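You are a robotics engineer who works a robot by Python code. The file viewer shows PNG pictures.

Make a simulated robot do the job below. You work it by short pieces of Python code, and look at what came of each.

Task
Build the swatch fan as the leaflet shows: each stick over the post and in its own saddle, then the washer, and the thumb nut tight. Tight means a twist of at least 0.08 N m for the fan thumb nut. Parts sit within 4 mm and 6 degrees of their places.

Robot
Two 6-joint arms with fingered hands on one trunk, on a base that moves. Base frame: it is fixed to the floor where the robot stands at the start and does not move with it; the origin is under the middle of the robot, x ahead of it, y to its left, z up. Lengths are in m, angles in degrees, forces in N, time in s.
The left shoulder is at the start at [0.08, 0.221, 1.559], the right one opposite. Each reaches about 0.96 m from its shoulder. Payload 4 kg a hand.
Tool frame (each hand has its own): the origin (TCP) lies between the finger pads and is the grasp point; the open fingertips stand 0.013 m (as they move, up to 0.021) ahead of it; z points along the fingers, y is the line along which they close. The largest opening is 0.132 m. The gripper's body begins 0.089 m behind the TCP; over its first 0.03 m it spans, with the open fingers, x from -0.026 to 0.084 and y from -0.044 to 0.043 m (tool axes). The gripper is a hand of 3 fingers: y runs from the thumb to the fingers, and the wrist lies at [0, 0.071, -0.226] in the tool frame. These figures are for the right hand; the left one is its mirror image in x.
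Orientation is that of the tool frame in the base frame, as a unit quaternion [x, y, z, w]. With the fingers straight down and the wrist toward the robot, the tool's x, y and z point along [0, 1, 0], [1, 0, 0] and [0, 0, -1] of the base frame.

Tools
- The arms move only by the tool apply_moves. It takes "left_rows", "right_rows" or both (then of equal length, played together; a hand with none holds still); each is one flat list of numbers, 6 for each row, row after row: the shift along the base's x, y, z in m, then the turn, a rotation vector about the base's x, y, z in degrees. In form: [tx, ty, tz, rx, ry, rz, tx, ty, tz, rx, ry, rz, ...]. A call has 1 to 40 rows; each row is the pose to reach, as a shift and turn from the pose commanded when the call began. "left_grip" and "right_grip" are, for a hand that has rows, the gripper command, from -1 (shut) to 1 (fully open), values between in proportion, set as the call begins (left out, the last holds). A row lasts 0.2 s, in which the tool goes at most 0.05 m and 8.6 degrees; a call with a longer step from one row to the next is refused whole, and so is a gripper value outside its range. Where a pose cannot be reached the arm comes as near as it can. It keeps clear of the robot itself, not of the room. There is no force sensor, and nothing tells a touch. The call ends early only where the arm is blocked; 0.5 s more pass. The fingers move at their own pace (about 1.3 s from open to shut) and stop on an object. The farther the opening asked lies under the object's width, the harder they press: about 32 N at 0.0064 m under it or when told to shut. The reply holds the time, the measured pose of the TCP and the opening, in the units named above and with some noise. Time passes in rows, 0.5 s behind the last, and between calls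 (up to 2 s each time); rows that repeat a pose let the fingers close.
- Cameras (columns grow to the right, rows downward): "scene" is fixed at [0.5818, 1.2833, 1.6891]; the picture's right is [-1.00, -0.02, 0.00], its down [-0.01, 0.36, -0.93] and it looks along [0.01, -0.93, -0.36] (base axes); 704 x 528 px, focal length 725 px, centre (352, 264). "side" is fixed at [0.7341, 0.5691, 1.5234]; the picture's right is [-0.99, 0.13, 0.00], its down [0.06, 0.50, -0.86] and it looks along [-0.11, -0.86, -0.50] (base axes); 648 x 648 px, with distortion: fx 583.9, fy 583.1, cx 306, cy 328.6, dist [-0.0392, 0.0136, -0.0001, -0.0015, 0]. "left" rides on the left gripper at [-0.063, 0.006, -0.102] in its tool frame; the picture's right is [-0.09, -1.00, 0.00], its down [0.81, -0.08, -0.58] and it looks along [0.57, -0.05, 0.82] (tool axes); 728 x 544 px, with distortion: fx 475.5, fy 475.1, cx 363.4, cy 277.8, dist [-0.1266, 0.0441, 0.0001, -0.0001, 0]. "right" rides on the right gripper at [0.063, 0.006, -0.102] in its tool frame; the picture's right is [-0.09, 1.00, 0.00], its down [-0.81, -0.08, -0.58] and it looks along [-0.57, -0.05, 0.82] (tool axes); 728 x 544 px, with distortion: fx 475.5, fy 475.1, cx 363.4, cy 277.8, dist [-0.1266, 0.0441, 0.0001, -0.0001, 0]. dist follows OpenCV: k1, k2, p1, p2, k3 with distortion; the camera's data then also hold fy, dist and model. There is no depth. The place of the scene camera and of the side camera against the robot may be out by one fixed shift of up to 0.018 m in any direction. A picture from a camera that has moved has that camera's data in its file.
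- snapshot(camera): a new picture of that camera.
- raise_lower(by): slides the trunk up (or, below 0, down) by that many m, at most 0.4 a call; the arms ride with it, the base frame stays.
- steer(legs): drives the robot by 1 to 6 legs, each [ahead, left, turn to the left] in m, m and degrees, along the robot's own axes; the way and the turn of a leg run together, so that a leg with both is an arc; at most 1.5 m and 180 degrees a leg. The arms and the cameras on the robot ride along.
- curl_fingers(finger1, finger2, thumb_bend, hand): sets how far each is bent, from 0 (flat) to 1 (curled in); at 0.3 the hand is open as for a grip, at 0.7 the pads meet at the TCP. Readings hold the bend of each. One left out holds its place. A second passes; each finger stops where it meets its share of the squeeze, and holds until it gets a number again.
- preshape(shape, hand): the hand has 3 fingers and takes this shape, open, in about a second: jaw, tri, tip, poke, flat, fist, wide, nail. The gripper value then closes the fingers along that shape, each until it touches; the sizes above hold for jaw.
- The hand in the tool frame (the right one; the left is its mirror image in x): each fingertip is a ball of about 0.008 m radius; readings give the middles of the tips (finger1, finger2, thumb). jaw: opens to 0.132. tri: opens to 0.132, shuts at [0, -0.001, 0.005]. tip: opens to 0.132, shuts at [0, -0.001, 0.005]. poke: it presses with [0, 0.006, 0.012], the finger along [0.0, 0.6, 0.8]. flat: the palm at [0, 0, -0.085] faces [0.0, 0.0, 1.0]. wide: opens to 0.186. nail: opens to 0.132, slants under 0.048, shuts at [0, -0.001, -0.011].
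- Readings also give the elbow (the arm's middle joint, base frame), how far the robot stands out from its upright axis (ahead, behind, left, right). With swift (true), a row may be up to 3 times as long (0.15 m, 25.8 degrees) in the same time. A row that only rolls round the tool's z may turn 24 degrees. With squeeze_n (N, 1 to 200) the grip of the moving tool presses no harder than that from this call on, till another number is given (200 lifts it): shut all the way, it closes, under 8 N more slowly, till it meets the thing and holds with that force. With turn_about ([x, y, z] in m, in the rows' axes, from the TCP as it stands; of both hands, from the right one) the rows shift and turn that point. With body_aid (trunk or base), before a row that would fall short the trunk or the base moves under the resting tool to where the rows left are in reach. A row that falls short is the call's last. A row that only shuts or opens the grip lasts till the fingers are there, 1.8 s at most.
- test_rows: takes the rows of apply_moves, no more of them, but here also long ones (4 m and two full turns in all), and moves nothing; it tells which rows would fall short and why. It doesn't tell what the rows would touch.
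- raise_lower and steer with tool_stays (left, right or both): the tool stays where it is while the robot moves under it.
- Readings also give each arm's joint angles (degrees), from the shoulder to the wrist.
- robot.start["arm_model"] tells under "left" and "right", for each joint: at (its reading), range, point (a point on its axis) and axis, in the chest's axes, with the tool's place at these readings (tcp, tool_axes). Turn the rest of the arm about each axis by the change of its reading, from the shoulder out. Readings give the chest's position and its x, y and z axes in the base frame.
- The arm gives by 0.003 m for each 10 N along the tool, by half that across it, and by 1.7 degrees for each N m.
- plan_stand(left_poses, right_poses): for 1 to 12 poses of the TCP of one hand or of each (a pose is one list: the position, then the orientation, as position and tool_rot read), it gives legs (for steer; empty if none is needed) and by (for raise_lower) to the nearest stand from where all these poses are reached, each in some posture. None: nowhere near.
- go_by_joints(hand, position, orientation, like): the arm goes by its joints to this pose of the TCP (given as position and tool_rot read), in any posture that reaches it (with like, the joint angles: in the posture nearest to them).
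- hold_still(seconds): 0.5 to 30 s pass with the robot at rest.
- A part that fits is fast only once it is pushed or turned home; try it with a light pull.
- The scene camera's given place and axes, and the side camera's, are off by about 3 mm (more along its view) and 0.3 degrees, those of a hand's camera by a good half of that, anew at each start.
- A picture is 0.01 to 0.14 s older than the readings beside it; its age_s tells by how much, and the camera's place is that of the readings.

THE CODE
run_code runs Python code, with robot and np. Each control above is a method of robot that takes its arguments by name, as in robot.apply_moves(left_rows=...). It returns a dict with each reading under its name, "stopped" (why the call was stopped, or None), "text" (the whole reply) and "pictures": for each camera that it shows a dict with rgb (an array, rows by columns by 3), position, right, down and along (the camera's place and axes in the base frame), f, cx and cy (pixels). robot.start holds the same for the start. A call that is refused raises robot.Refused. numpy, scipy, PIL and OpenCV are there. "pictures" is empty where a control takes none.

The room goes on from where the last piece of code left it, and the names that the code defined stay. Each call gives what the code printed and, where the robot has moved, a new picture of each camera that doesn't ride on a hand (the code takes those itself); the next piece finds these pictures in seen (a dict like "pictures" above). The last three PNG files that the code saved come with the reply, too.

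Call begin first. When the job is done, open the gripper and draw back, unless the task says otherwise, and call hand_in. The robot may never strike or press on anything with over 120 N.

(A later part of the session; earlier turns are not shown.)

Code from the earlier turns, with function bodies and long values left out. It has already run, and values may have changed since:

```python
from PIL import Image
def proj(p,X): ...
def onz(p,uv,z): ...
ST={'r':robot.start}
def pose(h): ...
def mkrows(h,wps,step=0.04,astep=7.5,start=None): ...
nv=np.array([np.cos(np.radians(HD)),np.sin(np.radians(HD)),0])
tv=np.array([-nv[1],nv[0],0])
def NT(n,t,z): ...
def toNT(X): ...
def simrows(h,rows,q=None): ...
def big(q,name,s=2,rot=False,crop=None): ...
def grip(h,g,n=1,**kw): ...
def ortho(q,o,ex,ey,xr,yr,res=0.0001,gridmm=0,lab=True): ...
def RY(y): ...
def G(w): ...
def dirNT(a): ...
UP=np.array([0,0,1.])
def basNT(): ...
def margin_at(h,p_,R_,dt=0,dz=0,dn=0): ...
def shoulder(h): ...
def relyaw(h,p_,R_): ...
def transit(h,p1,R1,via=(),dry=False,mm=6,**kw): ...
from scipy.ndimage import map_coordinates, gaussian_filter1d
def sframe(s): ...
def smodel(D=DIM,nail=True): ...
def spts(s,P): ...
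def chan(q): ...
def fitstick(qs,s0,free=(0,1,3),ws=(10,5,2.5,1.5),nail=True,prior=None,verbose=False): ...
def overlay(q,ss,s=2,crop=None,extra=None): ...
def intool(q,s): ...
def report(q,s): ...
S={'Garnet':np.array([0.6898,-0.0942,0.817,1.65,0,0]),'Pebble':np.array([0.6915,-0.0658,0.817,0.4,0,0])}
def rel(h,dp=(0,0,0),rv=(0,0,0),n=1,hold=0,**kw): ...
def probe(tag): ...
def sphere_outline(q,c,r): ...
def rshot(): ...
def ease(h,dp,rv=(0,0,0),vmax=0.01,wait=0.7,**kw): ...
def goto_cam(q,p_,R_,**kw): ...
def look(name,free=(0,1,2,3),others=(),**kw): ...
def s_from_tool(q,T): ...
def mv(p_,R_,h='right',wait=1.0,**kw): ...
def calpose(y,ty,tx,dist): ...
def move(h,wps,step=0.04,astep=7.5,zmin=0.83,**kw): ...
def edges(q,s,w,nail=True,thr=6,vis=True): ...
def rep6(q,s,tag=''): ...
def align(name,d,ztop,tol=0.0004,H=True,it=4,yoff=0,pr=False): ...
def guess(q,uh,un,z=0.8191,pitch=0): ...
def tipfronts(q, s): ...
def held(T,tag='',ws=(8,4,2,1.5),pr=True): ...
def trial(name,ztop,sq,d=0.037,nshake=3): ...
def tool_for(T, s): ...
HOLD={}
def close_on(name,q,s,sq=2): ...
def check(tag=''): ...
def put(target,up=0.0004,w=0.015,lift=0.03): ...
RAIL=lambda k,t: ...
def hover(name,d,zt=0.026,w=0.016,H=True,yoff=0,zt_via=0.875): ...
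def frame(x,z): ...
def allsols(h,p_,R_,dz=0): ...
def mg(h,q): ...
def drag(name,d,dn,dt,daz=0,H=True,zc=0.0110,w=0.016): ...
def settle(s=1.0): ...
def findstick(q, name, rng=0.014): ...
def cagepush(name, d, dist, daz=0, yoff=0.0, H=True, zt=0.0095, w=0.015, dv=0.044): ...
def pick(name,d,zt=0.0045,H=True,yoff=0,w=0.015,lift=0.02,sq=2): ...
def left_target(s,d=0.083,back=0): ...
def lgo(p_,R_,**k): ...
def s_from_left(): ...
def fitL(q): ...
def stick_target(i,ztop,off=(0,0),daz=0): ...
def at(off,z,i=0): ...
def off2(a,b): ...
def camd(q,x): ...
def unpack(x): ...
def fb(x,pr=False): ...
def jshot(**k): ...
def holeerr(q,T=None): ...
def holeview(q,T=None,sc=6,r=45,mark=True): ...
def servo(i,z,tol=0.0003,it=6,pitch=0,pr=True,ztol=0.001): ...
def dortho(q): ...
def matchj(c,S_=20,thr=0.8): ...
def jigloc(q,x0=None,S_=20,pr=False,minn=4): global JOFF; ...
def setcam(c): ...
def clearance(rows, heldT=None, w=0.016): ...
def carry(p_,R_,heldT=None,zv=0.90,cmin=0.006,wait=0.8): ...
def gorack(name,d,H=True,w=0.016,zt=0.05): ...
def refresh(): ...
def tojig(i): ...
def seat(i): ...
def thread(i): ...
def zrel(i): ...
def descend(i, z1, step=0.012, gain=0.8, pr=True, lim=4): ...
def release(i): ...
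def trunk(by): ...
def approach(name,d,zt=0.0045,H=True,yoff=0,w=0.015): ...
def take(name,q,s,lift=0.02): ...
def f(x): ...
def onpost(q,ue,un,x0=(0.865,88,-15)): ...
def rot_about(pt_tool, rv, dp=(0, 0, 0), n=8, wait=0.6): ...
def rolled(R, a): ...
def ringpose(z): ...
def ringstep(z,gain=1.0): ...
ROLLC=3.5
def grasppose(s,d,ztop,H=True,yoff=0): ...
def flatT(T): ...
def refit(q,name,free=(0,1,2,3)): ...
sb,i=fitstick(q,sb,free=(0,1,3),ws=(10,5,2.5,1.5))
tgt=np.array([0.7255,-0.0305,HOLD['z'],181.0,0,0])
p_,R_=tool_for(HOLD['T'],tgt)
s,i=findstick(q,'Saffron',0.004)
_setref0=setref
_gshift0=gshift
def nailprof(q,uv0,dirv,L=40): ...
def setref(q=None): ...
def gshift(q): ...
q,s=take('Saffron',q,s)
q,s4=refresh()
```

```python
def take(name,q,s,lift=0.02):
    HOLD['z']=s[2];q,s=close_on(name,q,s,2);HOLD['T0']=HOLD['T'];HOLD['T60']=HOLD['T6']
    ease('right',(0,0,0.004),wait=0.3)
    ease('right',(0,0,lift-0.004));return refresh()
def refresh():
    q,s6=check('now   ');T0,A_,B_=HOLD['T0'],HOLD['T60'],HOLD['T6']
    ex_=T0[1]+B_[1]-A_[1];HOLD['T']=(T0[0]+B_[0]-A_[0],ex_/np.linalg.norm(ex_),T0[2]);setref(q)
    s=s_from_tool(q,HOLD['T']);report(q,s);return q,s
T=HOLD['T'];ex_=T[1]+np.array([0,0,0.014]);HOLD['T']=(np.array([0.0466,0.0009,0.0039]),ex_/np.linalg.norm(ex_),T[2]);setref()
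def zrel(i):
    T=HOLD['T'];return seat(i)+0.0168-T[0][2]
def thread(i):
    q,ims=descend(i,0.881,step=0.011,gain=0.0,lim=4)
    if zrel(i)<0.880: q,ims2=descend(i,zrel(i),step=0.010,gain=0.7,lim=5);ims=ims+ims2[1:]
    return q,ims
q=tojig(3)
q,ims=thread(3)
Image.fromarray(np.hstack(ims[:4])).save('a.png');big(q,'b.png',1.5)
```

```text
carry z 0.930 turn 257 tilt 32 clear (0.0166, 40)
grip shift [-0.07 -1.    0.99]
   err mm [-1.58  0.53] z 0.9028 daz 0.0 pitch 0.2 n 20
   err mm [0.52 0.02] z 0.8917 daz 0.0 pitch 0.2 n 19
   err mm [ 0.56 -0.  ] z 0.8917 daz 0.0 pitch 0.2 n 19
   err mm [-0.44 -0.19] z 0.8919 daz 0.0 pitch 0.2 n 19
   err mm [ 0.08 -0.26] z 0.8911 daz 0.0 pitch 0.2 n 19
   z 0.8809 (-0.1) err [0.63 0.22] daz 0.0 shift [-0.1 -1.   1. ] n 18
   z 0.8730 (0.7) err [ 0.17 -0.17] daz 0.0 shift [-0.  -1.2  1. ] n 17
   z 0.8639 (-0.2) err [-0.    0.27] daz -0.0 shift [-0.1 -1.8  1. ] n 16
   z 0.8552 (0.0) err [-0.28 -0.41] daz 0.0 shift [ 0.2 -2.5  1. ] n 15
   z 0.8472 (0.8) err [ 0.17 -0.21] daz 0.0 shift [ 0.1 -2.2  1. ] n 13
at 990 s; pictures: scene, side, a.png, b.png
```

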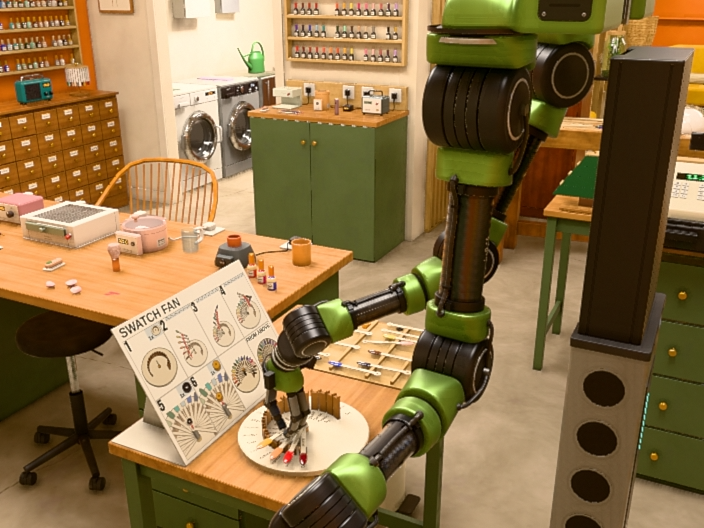

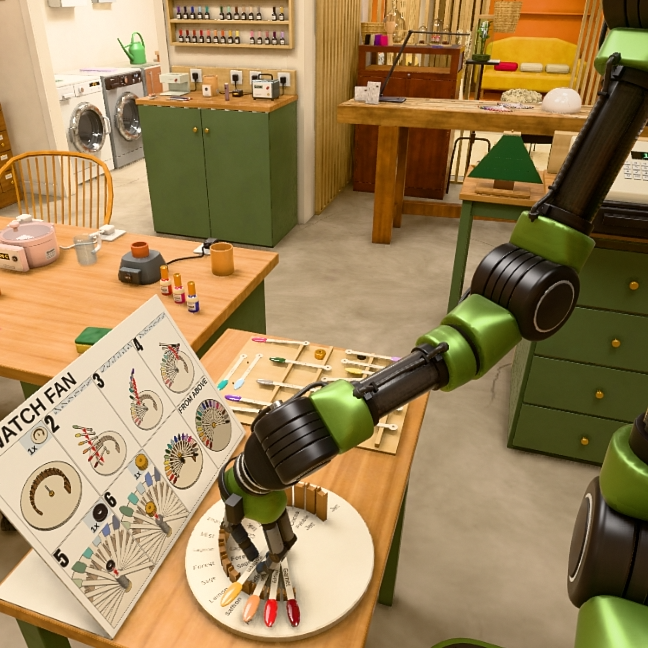

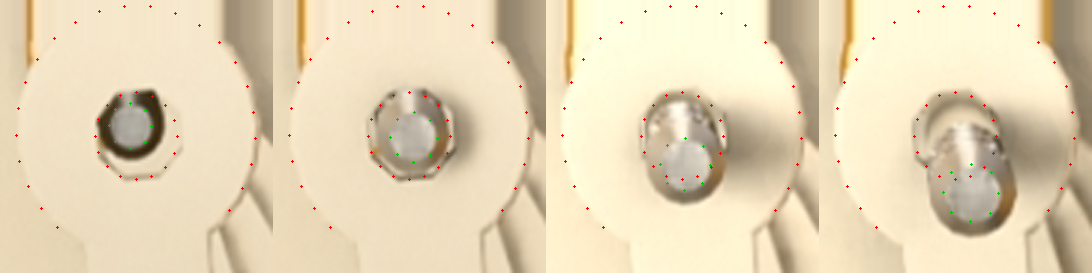

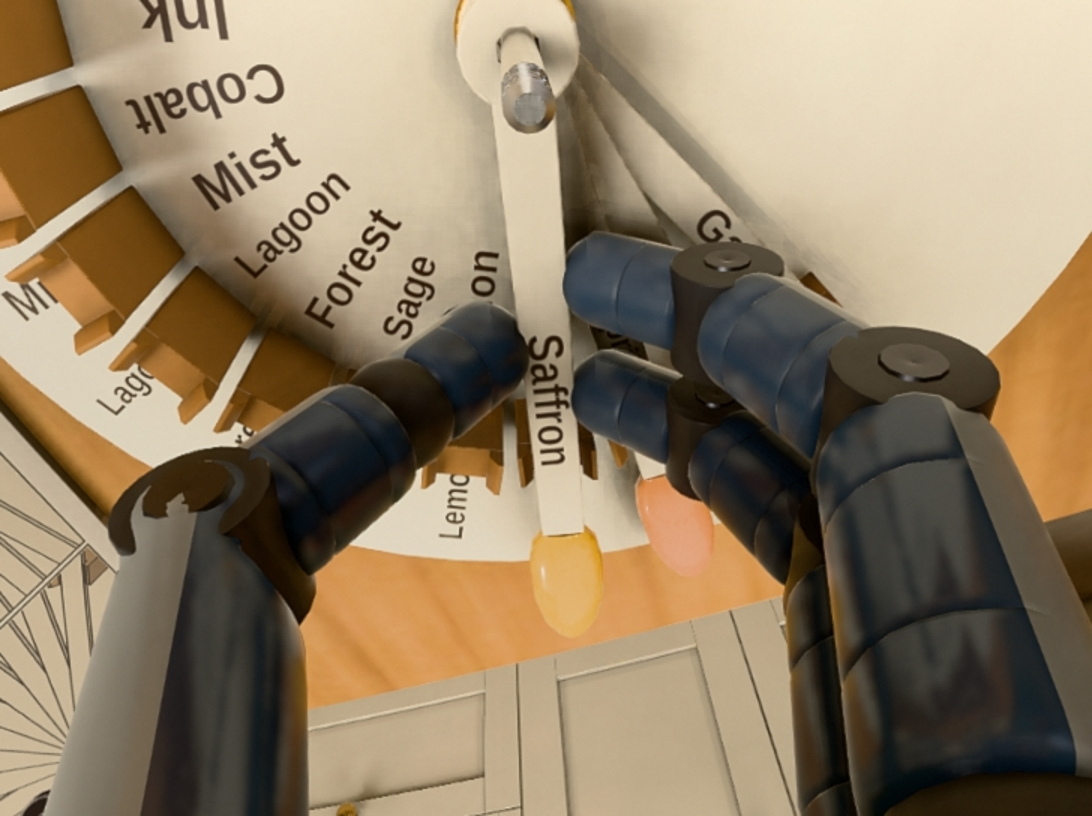

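```python
q=release(3)
ease('right',(0,0,0.03),vmax=0.02,wait=0)
gorack('Blush',0.046,zt=0.05)
q=rshot();s,i=findstick(q,'Blush',0.004);print(s,i)
s6,i=fitstick(q,s,free=(0,1,2,3,4),ws=(3,1.5));print(s6,i)
Image.fromarray(overlay(q,[s,S['Lemon'],S['Sage']],s=1.5)).save('a.png')
```

```text
carry z 0.920 turn -249 tilt 34 clear (0.0134, 22)
NOT MOVED margin 0.06890494235065603
[[ -48.   17.    0.   75.  -32.  -74. -115.]
 [ -48.   17.    0.   75.  -34.  -78. -110.]
 [ -47.   17.    0.   75.  -35.  -82. -105.]
 [ -46.   17.    0.   75.  -36.  -86. -101.]
 [ -45.   17.    0.   75.  -37.  -90.  -96.]
 [ -44.   17.    0.   75.  -37.  -94.  -92.]
 [ -43.   17.    0.   75.  -37.  -97.  -88.]
 [ -42.   15.    0.   78.  -37. -100.  -82.]
 [ -40.   13.    0.   80.  -37. -101.  -76.]
 [ -39.   11.    0.   83.  -36. -103.  -70.]
 [ -37.   10.    0.   85.  -35. -105.  -65.]
 [ -36.    8.    0.   87.  -33. -106.  -59.]
 [ -34.    6.    0.   90.  -32. -107.  -53.]
 [ -32.    4.    0.   92.  -30. -107.  -47.]
 [ -30.    2.    0.   94.  -27. -107.  -41.]
 [ -28.    1.    0.   95.  -25. -108.  -36.]
 [ -26.   -0.    0.   97.  -22. -108.  -31.]
 [ -24.   -1.    0.   98.  -19. -108.  -26.]
 [ -21.   -3.    0.  100.  -17. -107.  -21.]
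 [ -19.   -3.    0.  100.  -14. -109.  -16.]
 [ -16.   -4.    0.  101.  -11. -107.  -12.]
 [ -14.   -4.    0.  101.   -8. -108.   -7.]
 [ -11.   -4.    0.  102.   -5. -109.   -3.]
 [  -8.   -5.    0.  102.   -2. -109.    1.]
 [  -6.   -5.    0.  102.    1. -109.    5.]
 [  -3.   -5.    0.  102.    4. -108.    9.]
 [  -0.   -5.    0.  102.    7. -108.   14.]
 [   3.   -4.    0.  101.   10. -109.   18.]
 [   5.   -4.    0.  101.   13. -108.   22.]
 [   8.   -3.    0.  100.   15. -109.   27.]
 [  10.   -2.    0.   99.   18. -109.   32.]
 [  13.   -1.    0.   98.   21. -109.   37.]
 [  15.   -0.    0.   97.   23. -109.   42.]
 [  17.    1.    0.   96.   25. -108.   47.]
 [  19.    2.    0.   94.   27. -108.   53.]
 [  21.    4.    0.   92.   29. -108.   59.]
 [  23.    6.    0.   91.   30. -107.   64.]
 [  23.   10.    0.   85.   31. -111.   67.]
 [  22.   14.    0.   79.   31. -115.   70.]
 [  22.   14.    0.   74.   30. -111.   67.]
 [  22.   15.    0.   68.   29. -107.   65.]]
Traceback (most recent call last):
  File "code105", line 35, in gorack
    p_,R_=grasppose(S[name],d,zt,H);carry(p_,R_,wait=0.5)
                                    ~~~~~^^^^^^^^^^^^^^^^
  File "code105", line 32, in carry
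    move('right',wps,step=0.04,astep=8.0)
    ~~~~^^^^^^^^^^^^^^^^^^^^^^^^^^^^^^^^^
  File "code51", line 8, in move
    return _move0(h,wps,step=step,astep=astep,**kw)
  File "code7", line 25, in move
    print('NOT MOVED margin',w);print(np.round(qs));raise RuntimeError('margin')
                                                    ^^^^^^^^^^^^^^^^^^^^^^^^^^^^
RuntimeError: margin
at 997 s; pictures: scene, side, b.png
```

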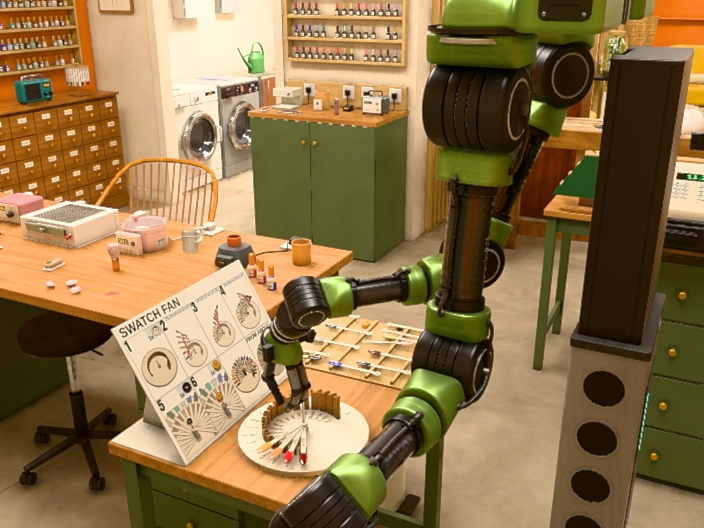

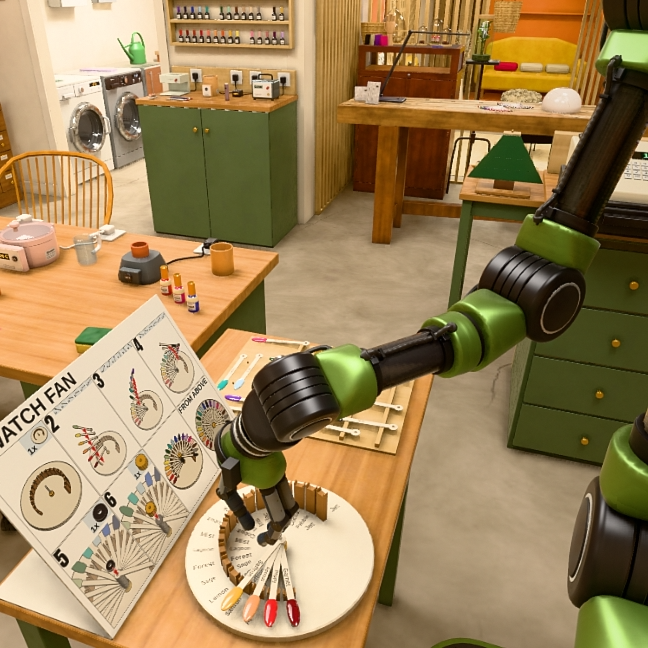

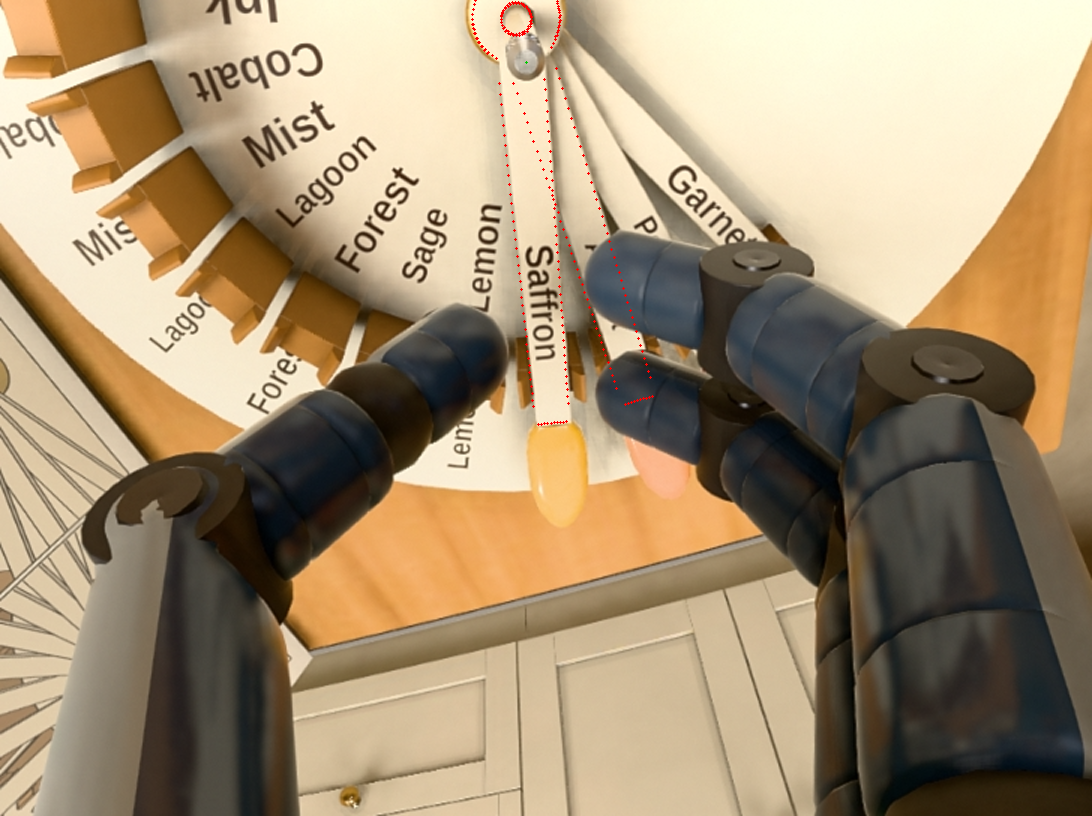

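```python
def carry(p_,R_,heldT=None,zv=0.90,cmin=0.006,wait=0.8):
    p0,R0=pose('right');why=[]
    for z in(zv,zv+0.01,zv+0.02,zv+0.04,zv+0.06,zv+0.08):
        up0=np.r_[p0[:2],max(z,p0[2])];up1=np.r_[p_[:2],max(z,p_[2])]
        pre=[(up0,R0)] if up0[2]>p0[2]+1e-4 else []
        sv=ST['r'];ST['r']=dict(sv);ST['r']['right_position']=list(up0)
        try: wps,dyy,tau=transit_wps('right',up1,R_)
        finally: ST['r']=sv
        if len(wps)>1 and np.linalg.norm(wps[-1][0]-wps[-2][0])<1e-6: wps=wps[:-1]
        wps=wps+[(p_,R_)]
        rows=mkrows('right',wps,0.02,4,start=(up0,R0));c=clearance(rows[:-1],heldT)
        m,_=simrows('right',mkrows('right',pre+wps,0.04,8,start=(p0,R0)));why.append((z,c,round(m,1)))
        if c[0]>=cmin and m>=1: break
    else: raise RuntimeError('no clear path %s'%(why,))
    print('carry z %.3f turn %d tilt %d clear'%(z,dyy,tau),c,'margin %.1f'%m)
    move('right',pre+wps,step=0.04,astep=8.0)
    if wait: settle(wait)
def levelled(s,d):
    o,ex,ey,ez=sframe(s);c=toNT(o+ex*d);t=np.array(s,float);t[:2]=c[:2]-toNT(dirNT(s[3]))[:2]*d;t[2]=c[2];t[4]=0;t[5]=0;return t
p_,R_=grasppose(levelled(S['Blush'],0.046),0.046,0.05);carry(p_,R_)
q=rshot();s,i=findstick(q,'Blush',0.004);print(s,i)
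s6,i=fitstick(q,s,free=(0,1,2,3,4),ws=(3,1.5));print(s6,i)
Image.fromarray(overlay(q,[s,S['Lemon'],S['Sage']],s=1.5)).save('a.png')
```

```text
carry z 0.920 turn -250 tilt 30 clear (0.014, 22) margin 6.0
[  0.6907  -0.1237   0.8109 187.7037   6.9762   0.    ] {'n': [22, 31, 78, 10], 'med': [-0.44, 0.31, -0.07, 0.17], 'mad': 0.16}
[  0.6909  -0.1237   0.8134 187.7233   5.2505   0.    ] {'n': [22, 30, 78, 10], 'med': [0.02, 0.12, 0.03, 0.03], 'mad': 0.13}
at 1006 s; pictures: scene, side, a.png
```

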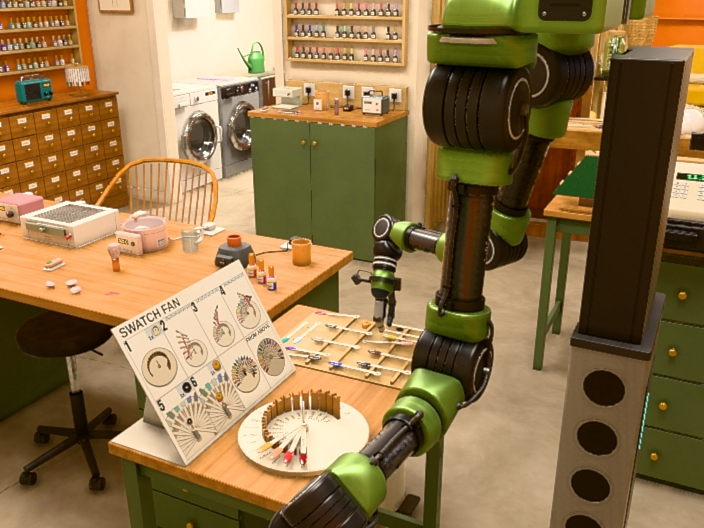

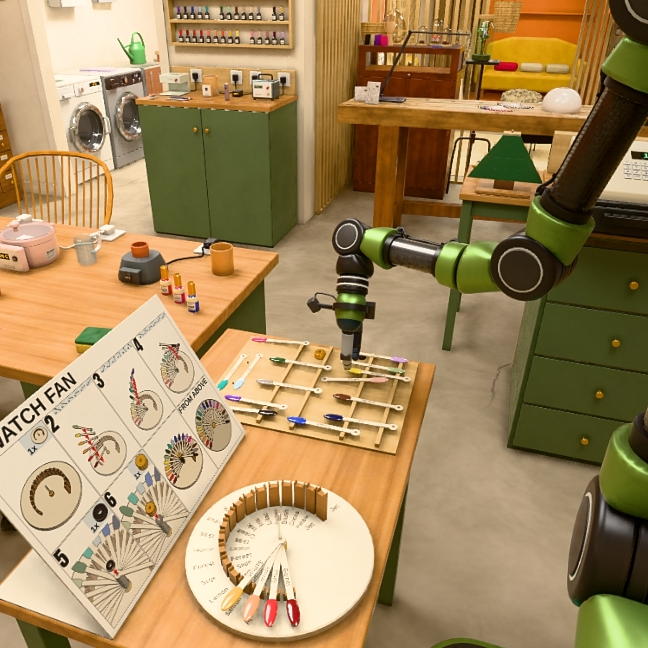

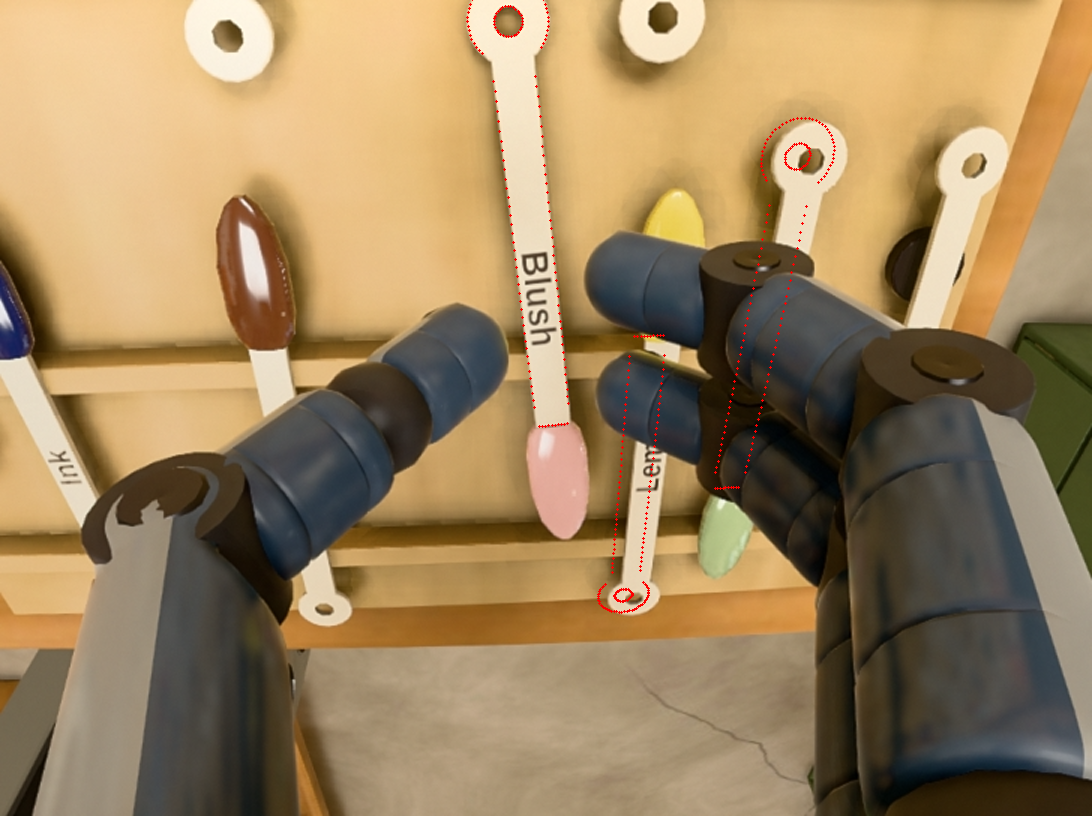

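```python
for nm in('Lemon','Sage','Cocoa','Lilac'):
    s0=S[nm].copy();s0[1]-=0.003;s0[2]=0.8197
    s_,i=fitstick(q,s0,free=(0,1,3),ws=(10,5,2.5,1.5));print(nm,s_,i)
    if nm=='Lemon': sL=s_
print(toNT(onz(q,np.array([[330,361],[330,386]])/1.5,0.8173)[0]),toNT(onz(q,np.array([[330,361],[330,386]])/1.5,0.8173)[1]))
im=ortho(q,NT(0,0,0.8195),-tv,-nv,(0.04,0.24),(-0.70,-0.52),res=0.0002,gridmm=10);Image.fromarray(im).save('a.png')
```

```text
Lemon [ 0.5301 -0.1652  0.8197  2.0993  0.      0.    ] {'n': [31, 32, 51, 0], 'med': [0.06, -0.05, -0.19, None], 'mad': 0.12}
Sage [  0.6672  -0.189    0.8197 180.215   -0.0077   0.    ] {'n': [20, 32, 10, 0], 'med': [-0.03, 0.13, -0.04, None], 'mad': 0.14}
Cocoa [ 0.5279 -0.0678  0.8197  0.3913  0.      0.    ] {'n': [32, 32, 27, 0], 'med': [0.03, -0.08, -0.07, None], 'mad': 0.12}
Lilac [  0.6684  -0.2279   0.8197 181.4412  -0.0729   0.    ] {'n': [21, 32, 31, 0], 'med': [-0.07, 0.14, -0.19, None], 'mad': 0.19}
[ 0.6156 -0.0813  0.8173] [ 0.6084 -0.0804  0.8173]
at 1006 s; pictures: a.png
```

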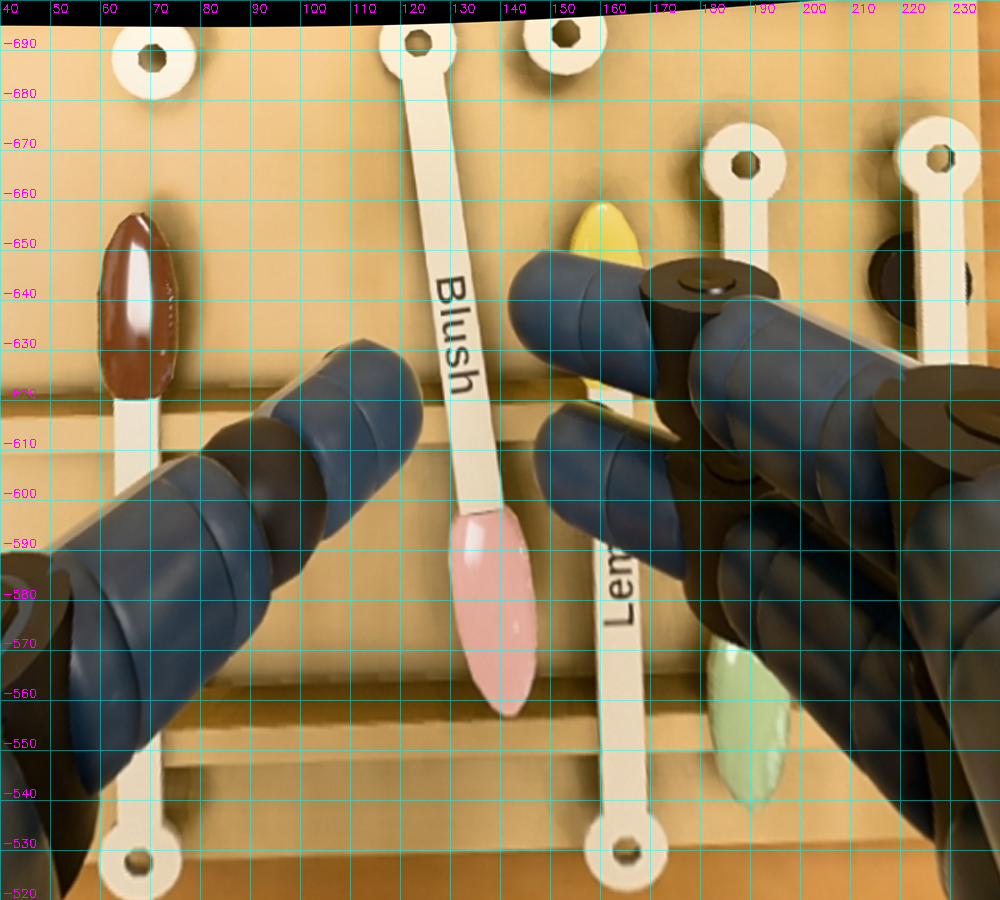

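```python
S['Lemon']=sL;S['Sage']=np.array([0.6672,-0.189,0.8197,180.2,0,0]);S['Lilac']=np.array([0.6684,-0.2279,0.8197,181.44,0,0]);S['Cocoa']=np.array([0.5279,-0.0678,0.8197,0.39,0,0])
grip('right',G(0.028),n=3);settle(0.5)
tips=np.array(ST['r']['right_fingertips']);print(tips*1000)
fpt=np.array([0,tips[:2,1].mean(),0.0053+0.0113]);tpt=np.array([0,tips[2,1],0.004+0.0113])
Rp=rolled(RY(-88.5),-8)
def ptpose(pt,X,R): return np.array(X)-R.apply(pt)
p_=ptpose(fpt,NT(0.6137,-0.148,0.832),Rp);print(margin_at('right',p_,Rp),toNT(p_+Rp.apply(tpt)))
goto_cam(rshot(),p_,Rp)
q=rshot();sL2,i=fitstick(q,sL,free=(0,1,3),ws=(10,5,2.5,1.5));print(sL2,i)
sB,i=fitstick(q,S['Blush'],free=(0,1,3),ws=(10,5,2.5,1.5));print(sB,i)
print(toNT(q['tp']+q['TR']@fpt))
ex_=[NT(0.6137+a,-0.148,0.8145) for a in(-0.012,0.012)]
Image.fromarray(overlay(q,[sB,sL2],s=1.5,extra=ex_)).save('a.png')
```

```text
[[ 12.1  21.9   4.7]
 [-12.   22.1   5.1]
 [  0.6 -23.8   3.7]]
(np.float64(7.76596615519712), array([  32.271 ,    9.4342,    0.    ,   70.7872,   40.2849, -107.234 ,   58.9758])) [ 0.6125 -0.1028  0.8397]
[ 0.531  -0.164   0.8197  2.0715  0.      0.    ] {'n': [32, 32, 26, 0], 'med': [0.17, 0.04, -0.09, None], 'mad': 0.16}
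[  0.6911  -0.1231   0.8109 187.6407   6.9762   0.    ] {'n': [0, 0, 59, 10], 'med': [None, None, -0.11, 0.03], 'mad': 0.11}
[ 0.6137 -0.1467  0.8313]
at 1010 s; pictures: scene, side, a.png
```

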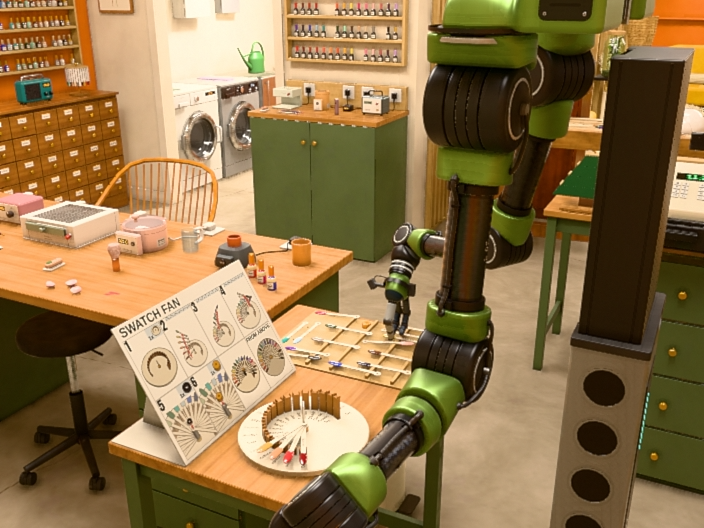

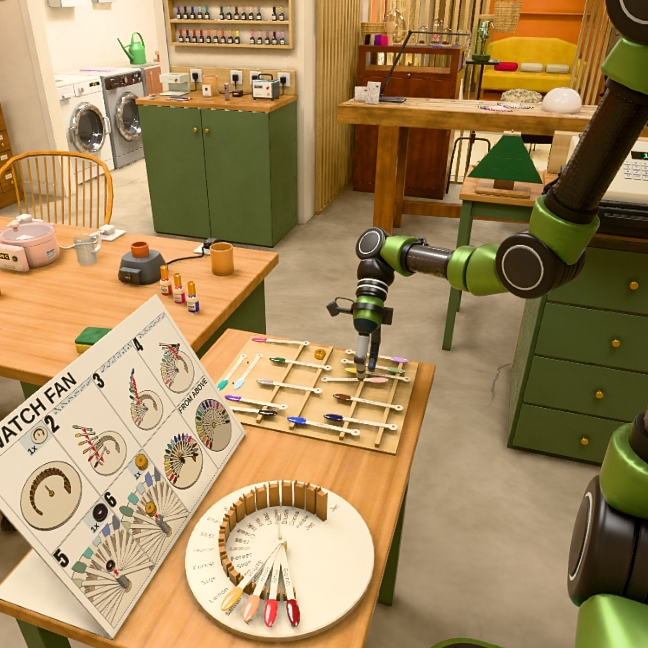

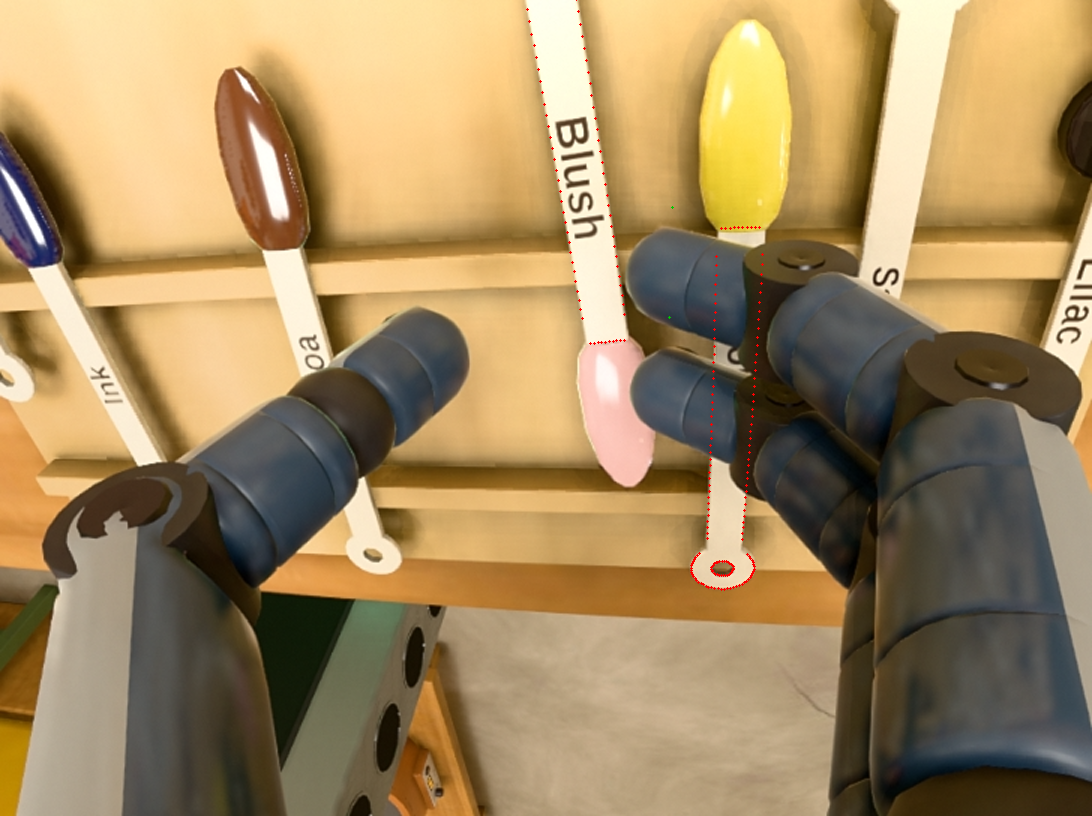

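```python
ease('right',NT(0.0006,-0.0003,-0.0125),wait=0.4)
ease('right',NT(0,0.002,-0.0042),wait=0.4)
q1=rshot();print(toNT(q1['tp']+q1['TR']@fpt))
ease('right',NT(0,0.010,0),vmax=0.003,wait=0.4)
q=rshot();print(toNT(q['tp']+q['TR']@fpt))
Image.fromarray(np.hstack([overlay(x,[sB,sL2],s=1.5,crop=(220,0,584,420)) for x in(q1,q)])).save('a.png')
```

```text
[ 0.6152 -0.1447  0.8162]
[ 0.6152 -0.1339  0.8131]
at 1016 s; pictures: scene, side, a.png
```

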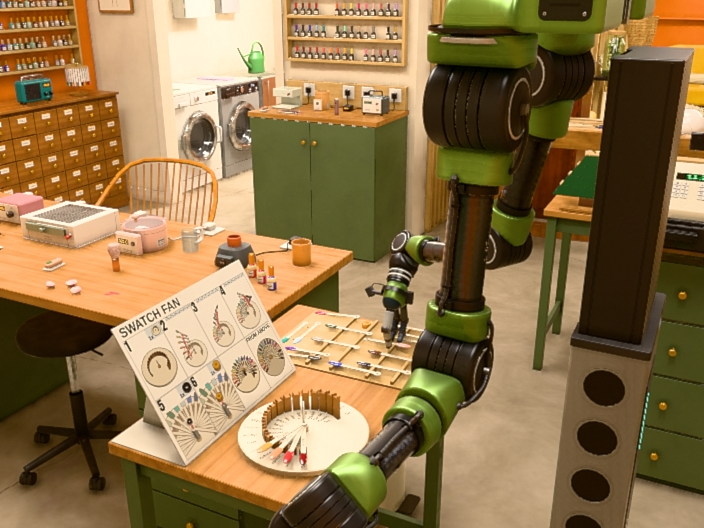

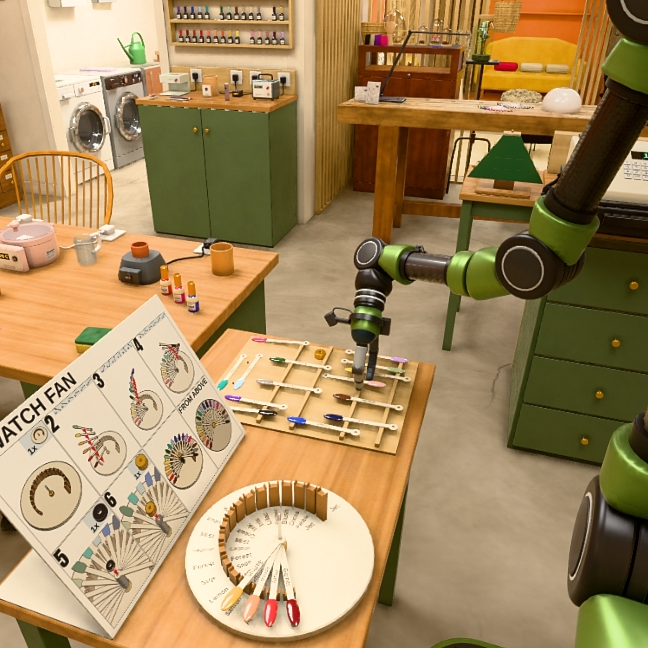

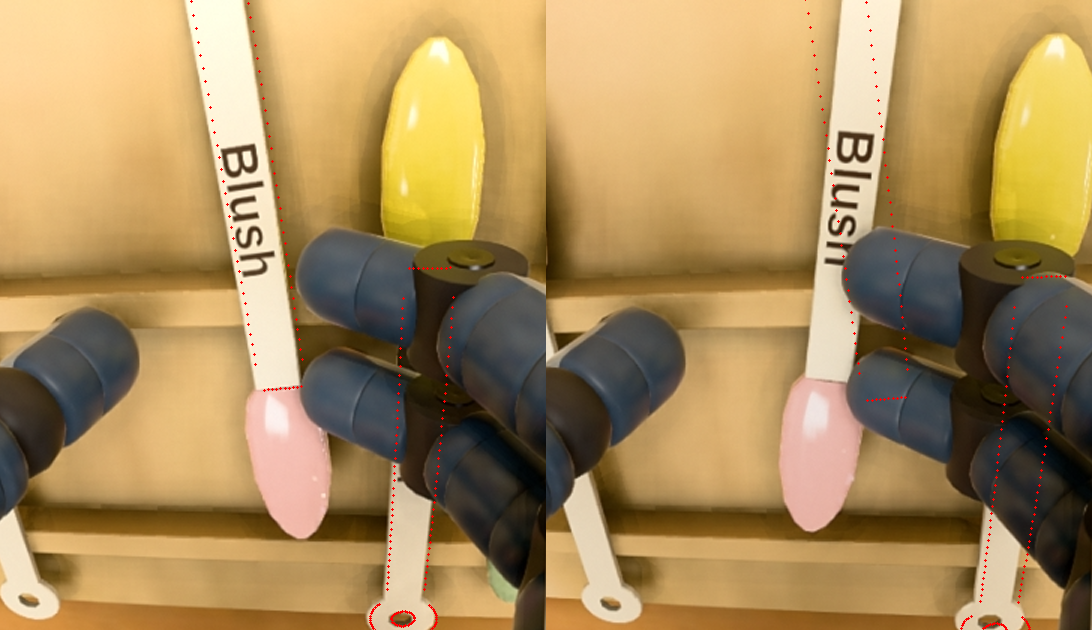

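```python
ease('right',NT(0,-0.002,0),wait=0)
ease('right',NT(0,0,-0.0015),wait=0.3)
rot_about(fpt,np.array([0,0,3.]),dp=NT(0,0.008,0),n=8)
q1=rshot();print(toNT(q1['tp']+q1['TR']@fpt),np.array(ST['r']['right_fingertips']).ravel()*1000)
ease('right',NT(0,0.012,0),vmax=0.003,wait=0.4)
q=rshot();print(toNT(q['tp']+q['TR']@fpt))
Image.fromarray(np.hstack([overlay(x,[],s=1.5,crop=(220,0,584,420)) for x in(q1,q)])).save('a.png')
```

```text
[ 0.6158 -0.1295  0.813 ] [ 11.6  23.2   4.9 -12.   22.1   5.1   0.6 -23.8   3.7]
[ 0.6142 -0.1172  0.8141]
at 1023 s; pictures: scene, side, a.png
```

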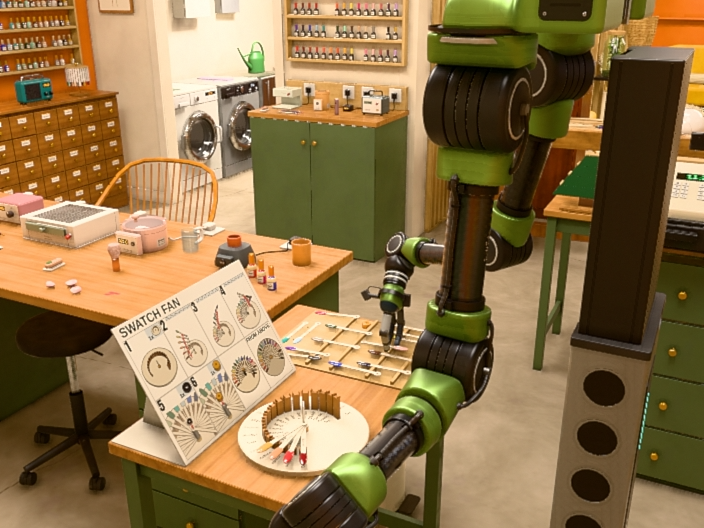

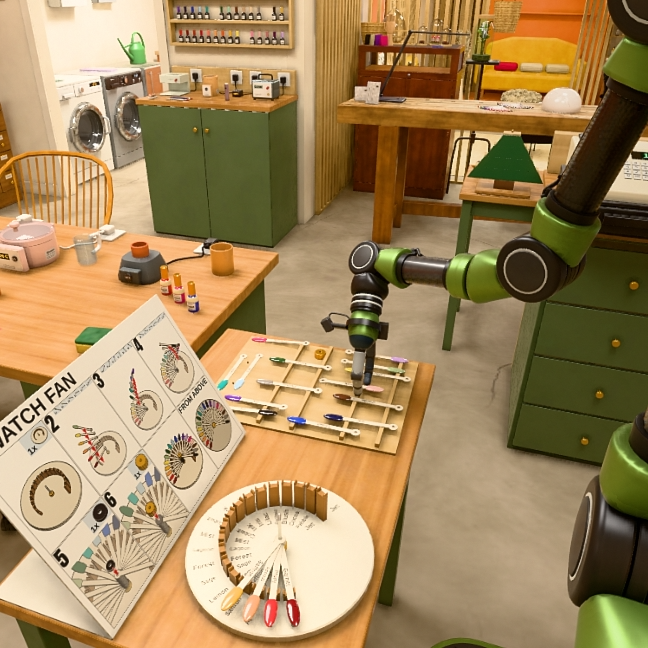

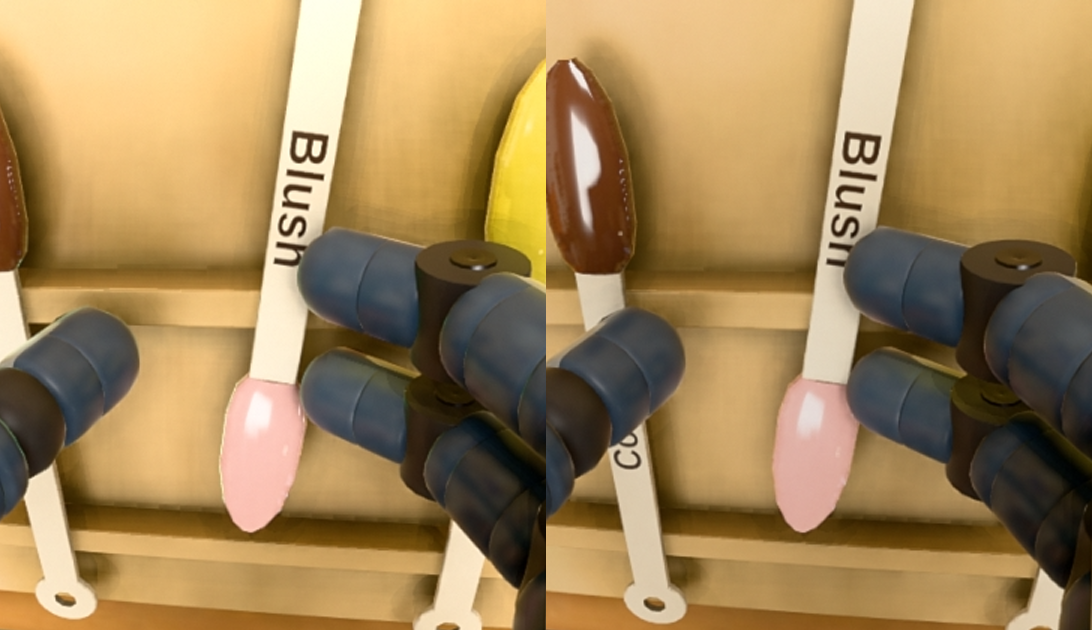

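```python
ease('right',NT(0,-0.002,0.002),wait=0)
ease('right',(0,0,0.03),wait=0)
grip('right',G(0.012),n=2)
goto_cam(rshot(),NT(0.648,-0.112,0.866),rolled(RY(-92),0))
q=rshot()
s=S['Blush'].copy();s[1]=-0.115;s[3]=175;S['Blush']=s;s,i=findstick(q,'Blush',0.007);print(s,i)
im1=overlay(q,[s,sL2],s=1.0)
S['Lemon']=np.array([0.5305,-0.163,0.8191,2.07,0,0])
gorack('Lemon',0.046)
q=rshot();s,i=findstick(q,'Lemon',0.004);print(s,i)
sS,i=fitstick(q,S['Sage'],free=(0,1,3));print(sS,i)
Image.fromarray(im1).save('b.png')
Image.fromarray(overlay(q,[s,sS],s=1.5)).save('a.png')
```

```text
[  0.694   -0.1165   0.8101 174.2231   6.9762   0.    ] {'n': [20, 24, 78, 10], 'med': [-0.45, 0.19, -0.13, 0.1], 'mad': 0.18}
carry z 0.900 turn 184 tilt 26 clear (0.042, 55) margin 6.3
[ 0.5321 -0.1643  0.8195  2.088   0.      0.    ] {'n': [26, 32, 78, 10], 'med': [-0.48, 0.36, -0.11, 0.16], 'mad': 0.19}
[  0.6683  -0.1877   0.8197 180.6885   0.       0.    ] {'n': [32, 32, 43, 0], 'med': [0.19, 0.05, -0.12, None], 'mad': 0.17}
at 1036 s; pictures: scene, side, b.png, a.png
```

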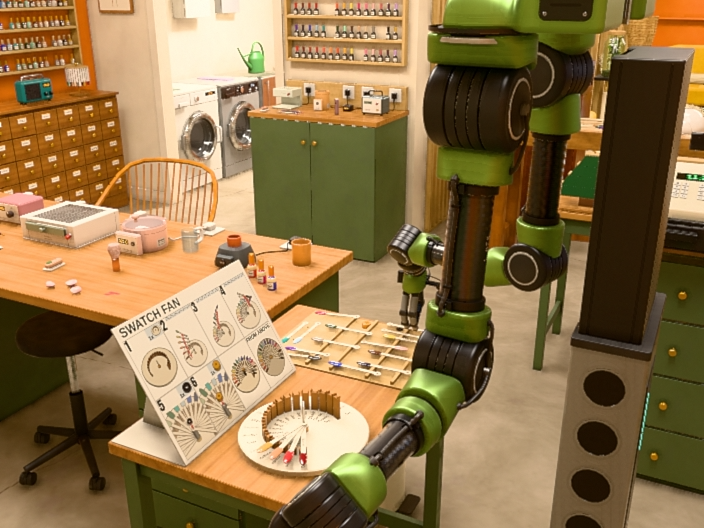

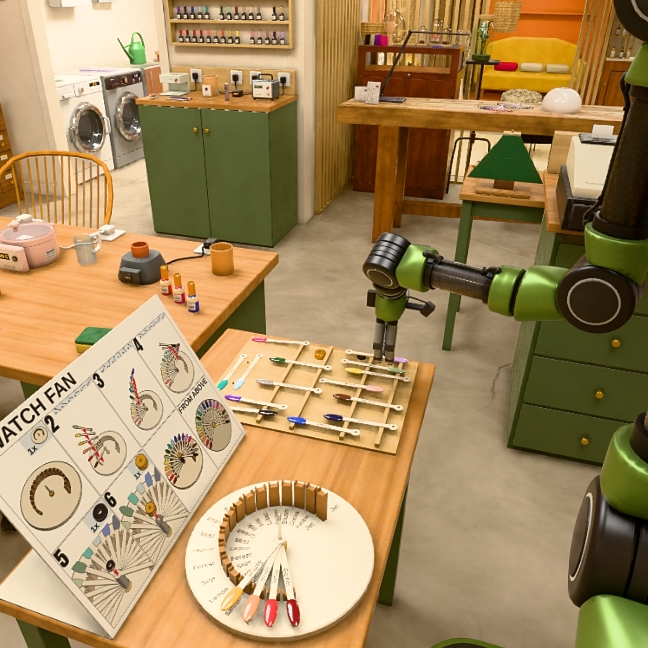

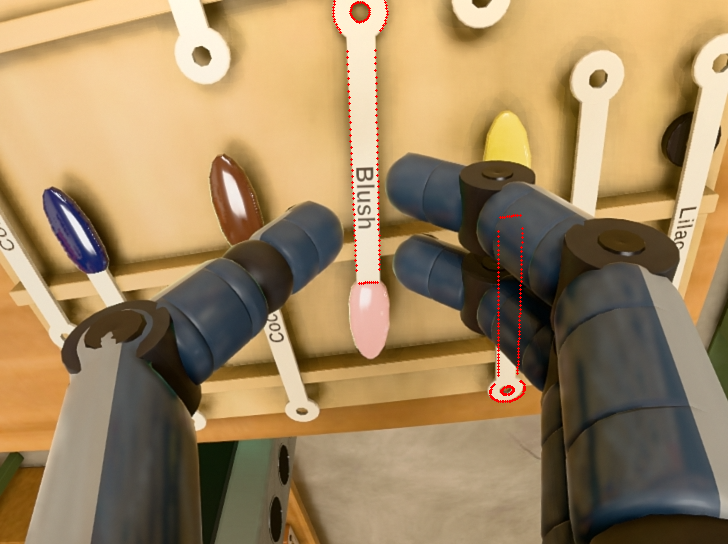

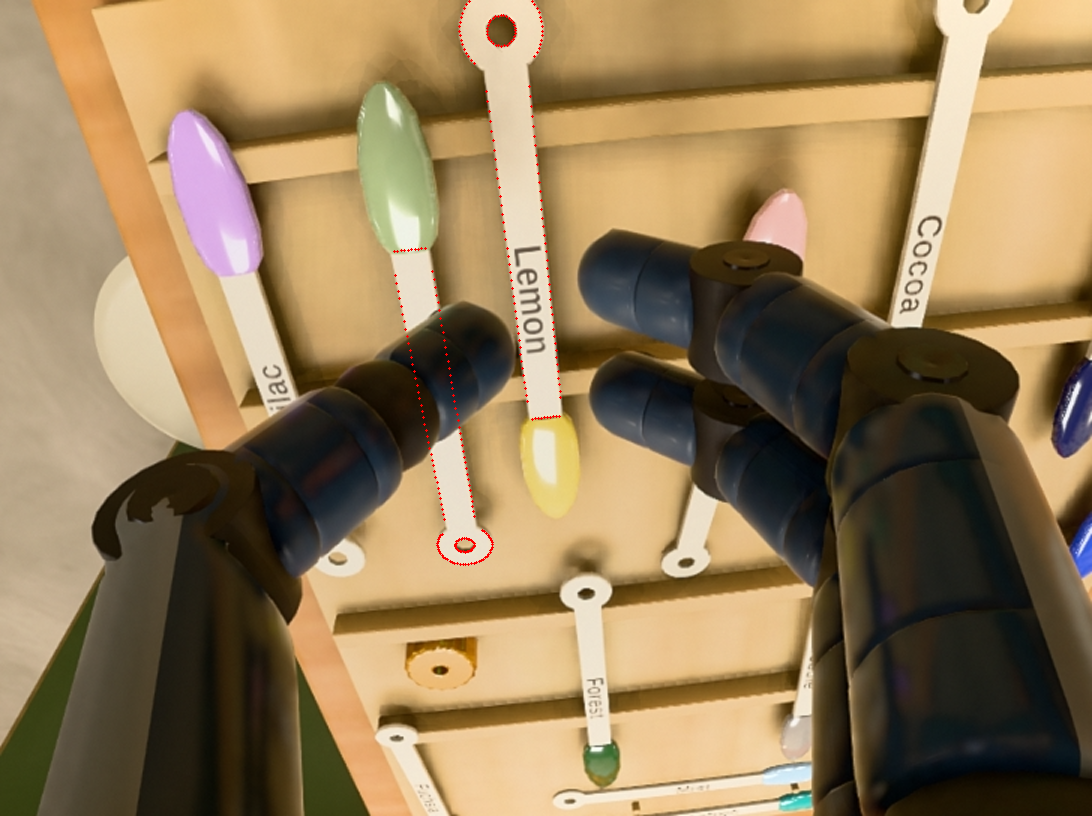

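```python
S['Sage']=sS
def slide(name,d,dt,daz=0,zt=0.008,yoff=-0.001,w=0.012,H=True,dlook=0.046):
    global ROLLC
    rc=ROLLC;ROLLC=0
    try:
        hover(name,dlook,zt=0.026,H=H,w=w,yoff=yoff);q=rshot();s,i=refit(q,name)
        goto_cam(q,*grasppose(s,dlook,0.018,H,yoff));q=rshot();s,i=refit(q,name);report(q,s)
        goto_cam(q,*grasppose(s,d,0.018,H,yoff),wait=0.4);q=rshot()
        T=intool(q,s);s1,i=fitstick(q,s,free=(0,1,3),ws=(8,4,2));p_,R_=grasppose(s1,d,zt,H,yoff);goto_cam(q,p_,R_)
        q=rshot();s1,i=fitstick(q,s1,free=(0,1,3),ws=(8,4,2));report(q,s1);q0=q
        grip('right',-1,squeeze_n=2);settle(0.5)
        ease('right',tv*dt,rv=(0,0,daz),vmax=0.003,wait=0.3)
        grip('right',G(w+0.001),n=3);ease('right',(0,0,0.014),wait=0)
        t=s.copy();t[1]+=dt-np.sin(np.radians(daz))*d*np.sign(np.cos(np.radians(s[3])));t[3]+=daz;S[name]=t
        hover(name,dlook,zt=0.026,H=H,w=w);q=rshot();s,i=findstick(q,name,0.007);print('wanted',t[:4],'got',s[:4])
    finally: ROLLC=rc
    return q0,q
q0,q=slide('Lemon',0.055,0.013)
sS2,i=fitstick(q,S['Sage'],free=(0,1,3));print(sS2,i)
Image.fromarray(np.hstack([overlay(x,[S['Lemon'],S['Sage']],s=1.5,crop=(180,0,544,460)) for x in(q0,q)])).save('a.png')
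```

```text
hole in tool mm [46.4 -1.2 18. ] mid y,z [-1.19 17.87] yaw 0.02 pitch 0.21
hole in tool mm [54.  -1.4  9.9] mid y,z [-1.36 10.3 ] yaw 0.02 pitch -0.42
wanted [ 0.5314 -0.1514  0.8188  1.9584] got [ 0.5311 -0.1529  0.8177  6.7064]
[  0.6649  -0.1853   0.8197 180.6696   0.       0.    ] {'n': [32, 32, 46, 0], 'med': [0.25, -0.05, 0.08, None], 'mad': 0.25}
at 1052 s; pictures: scene, side, a.png
```

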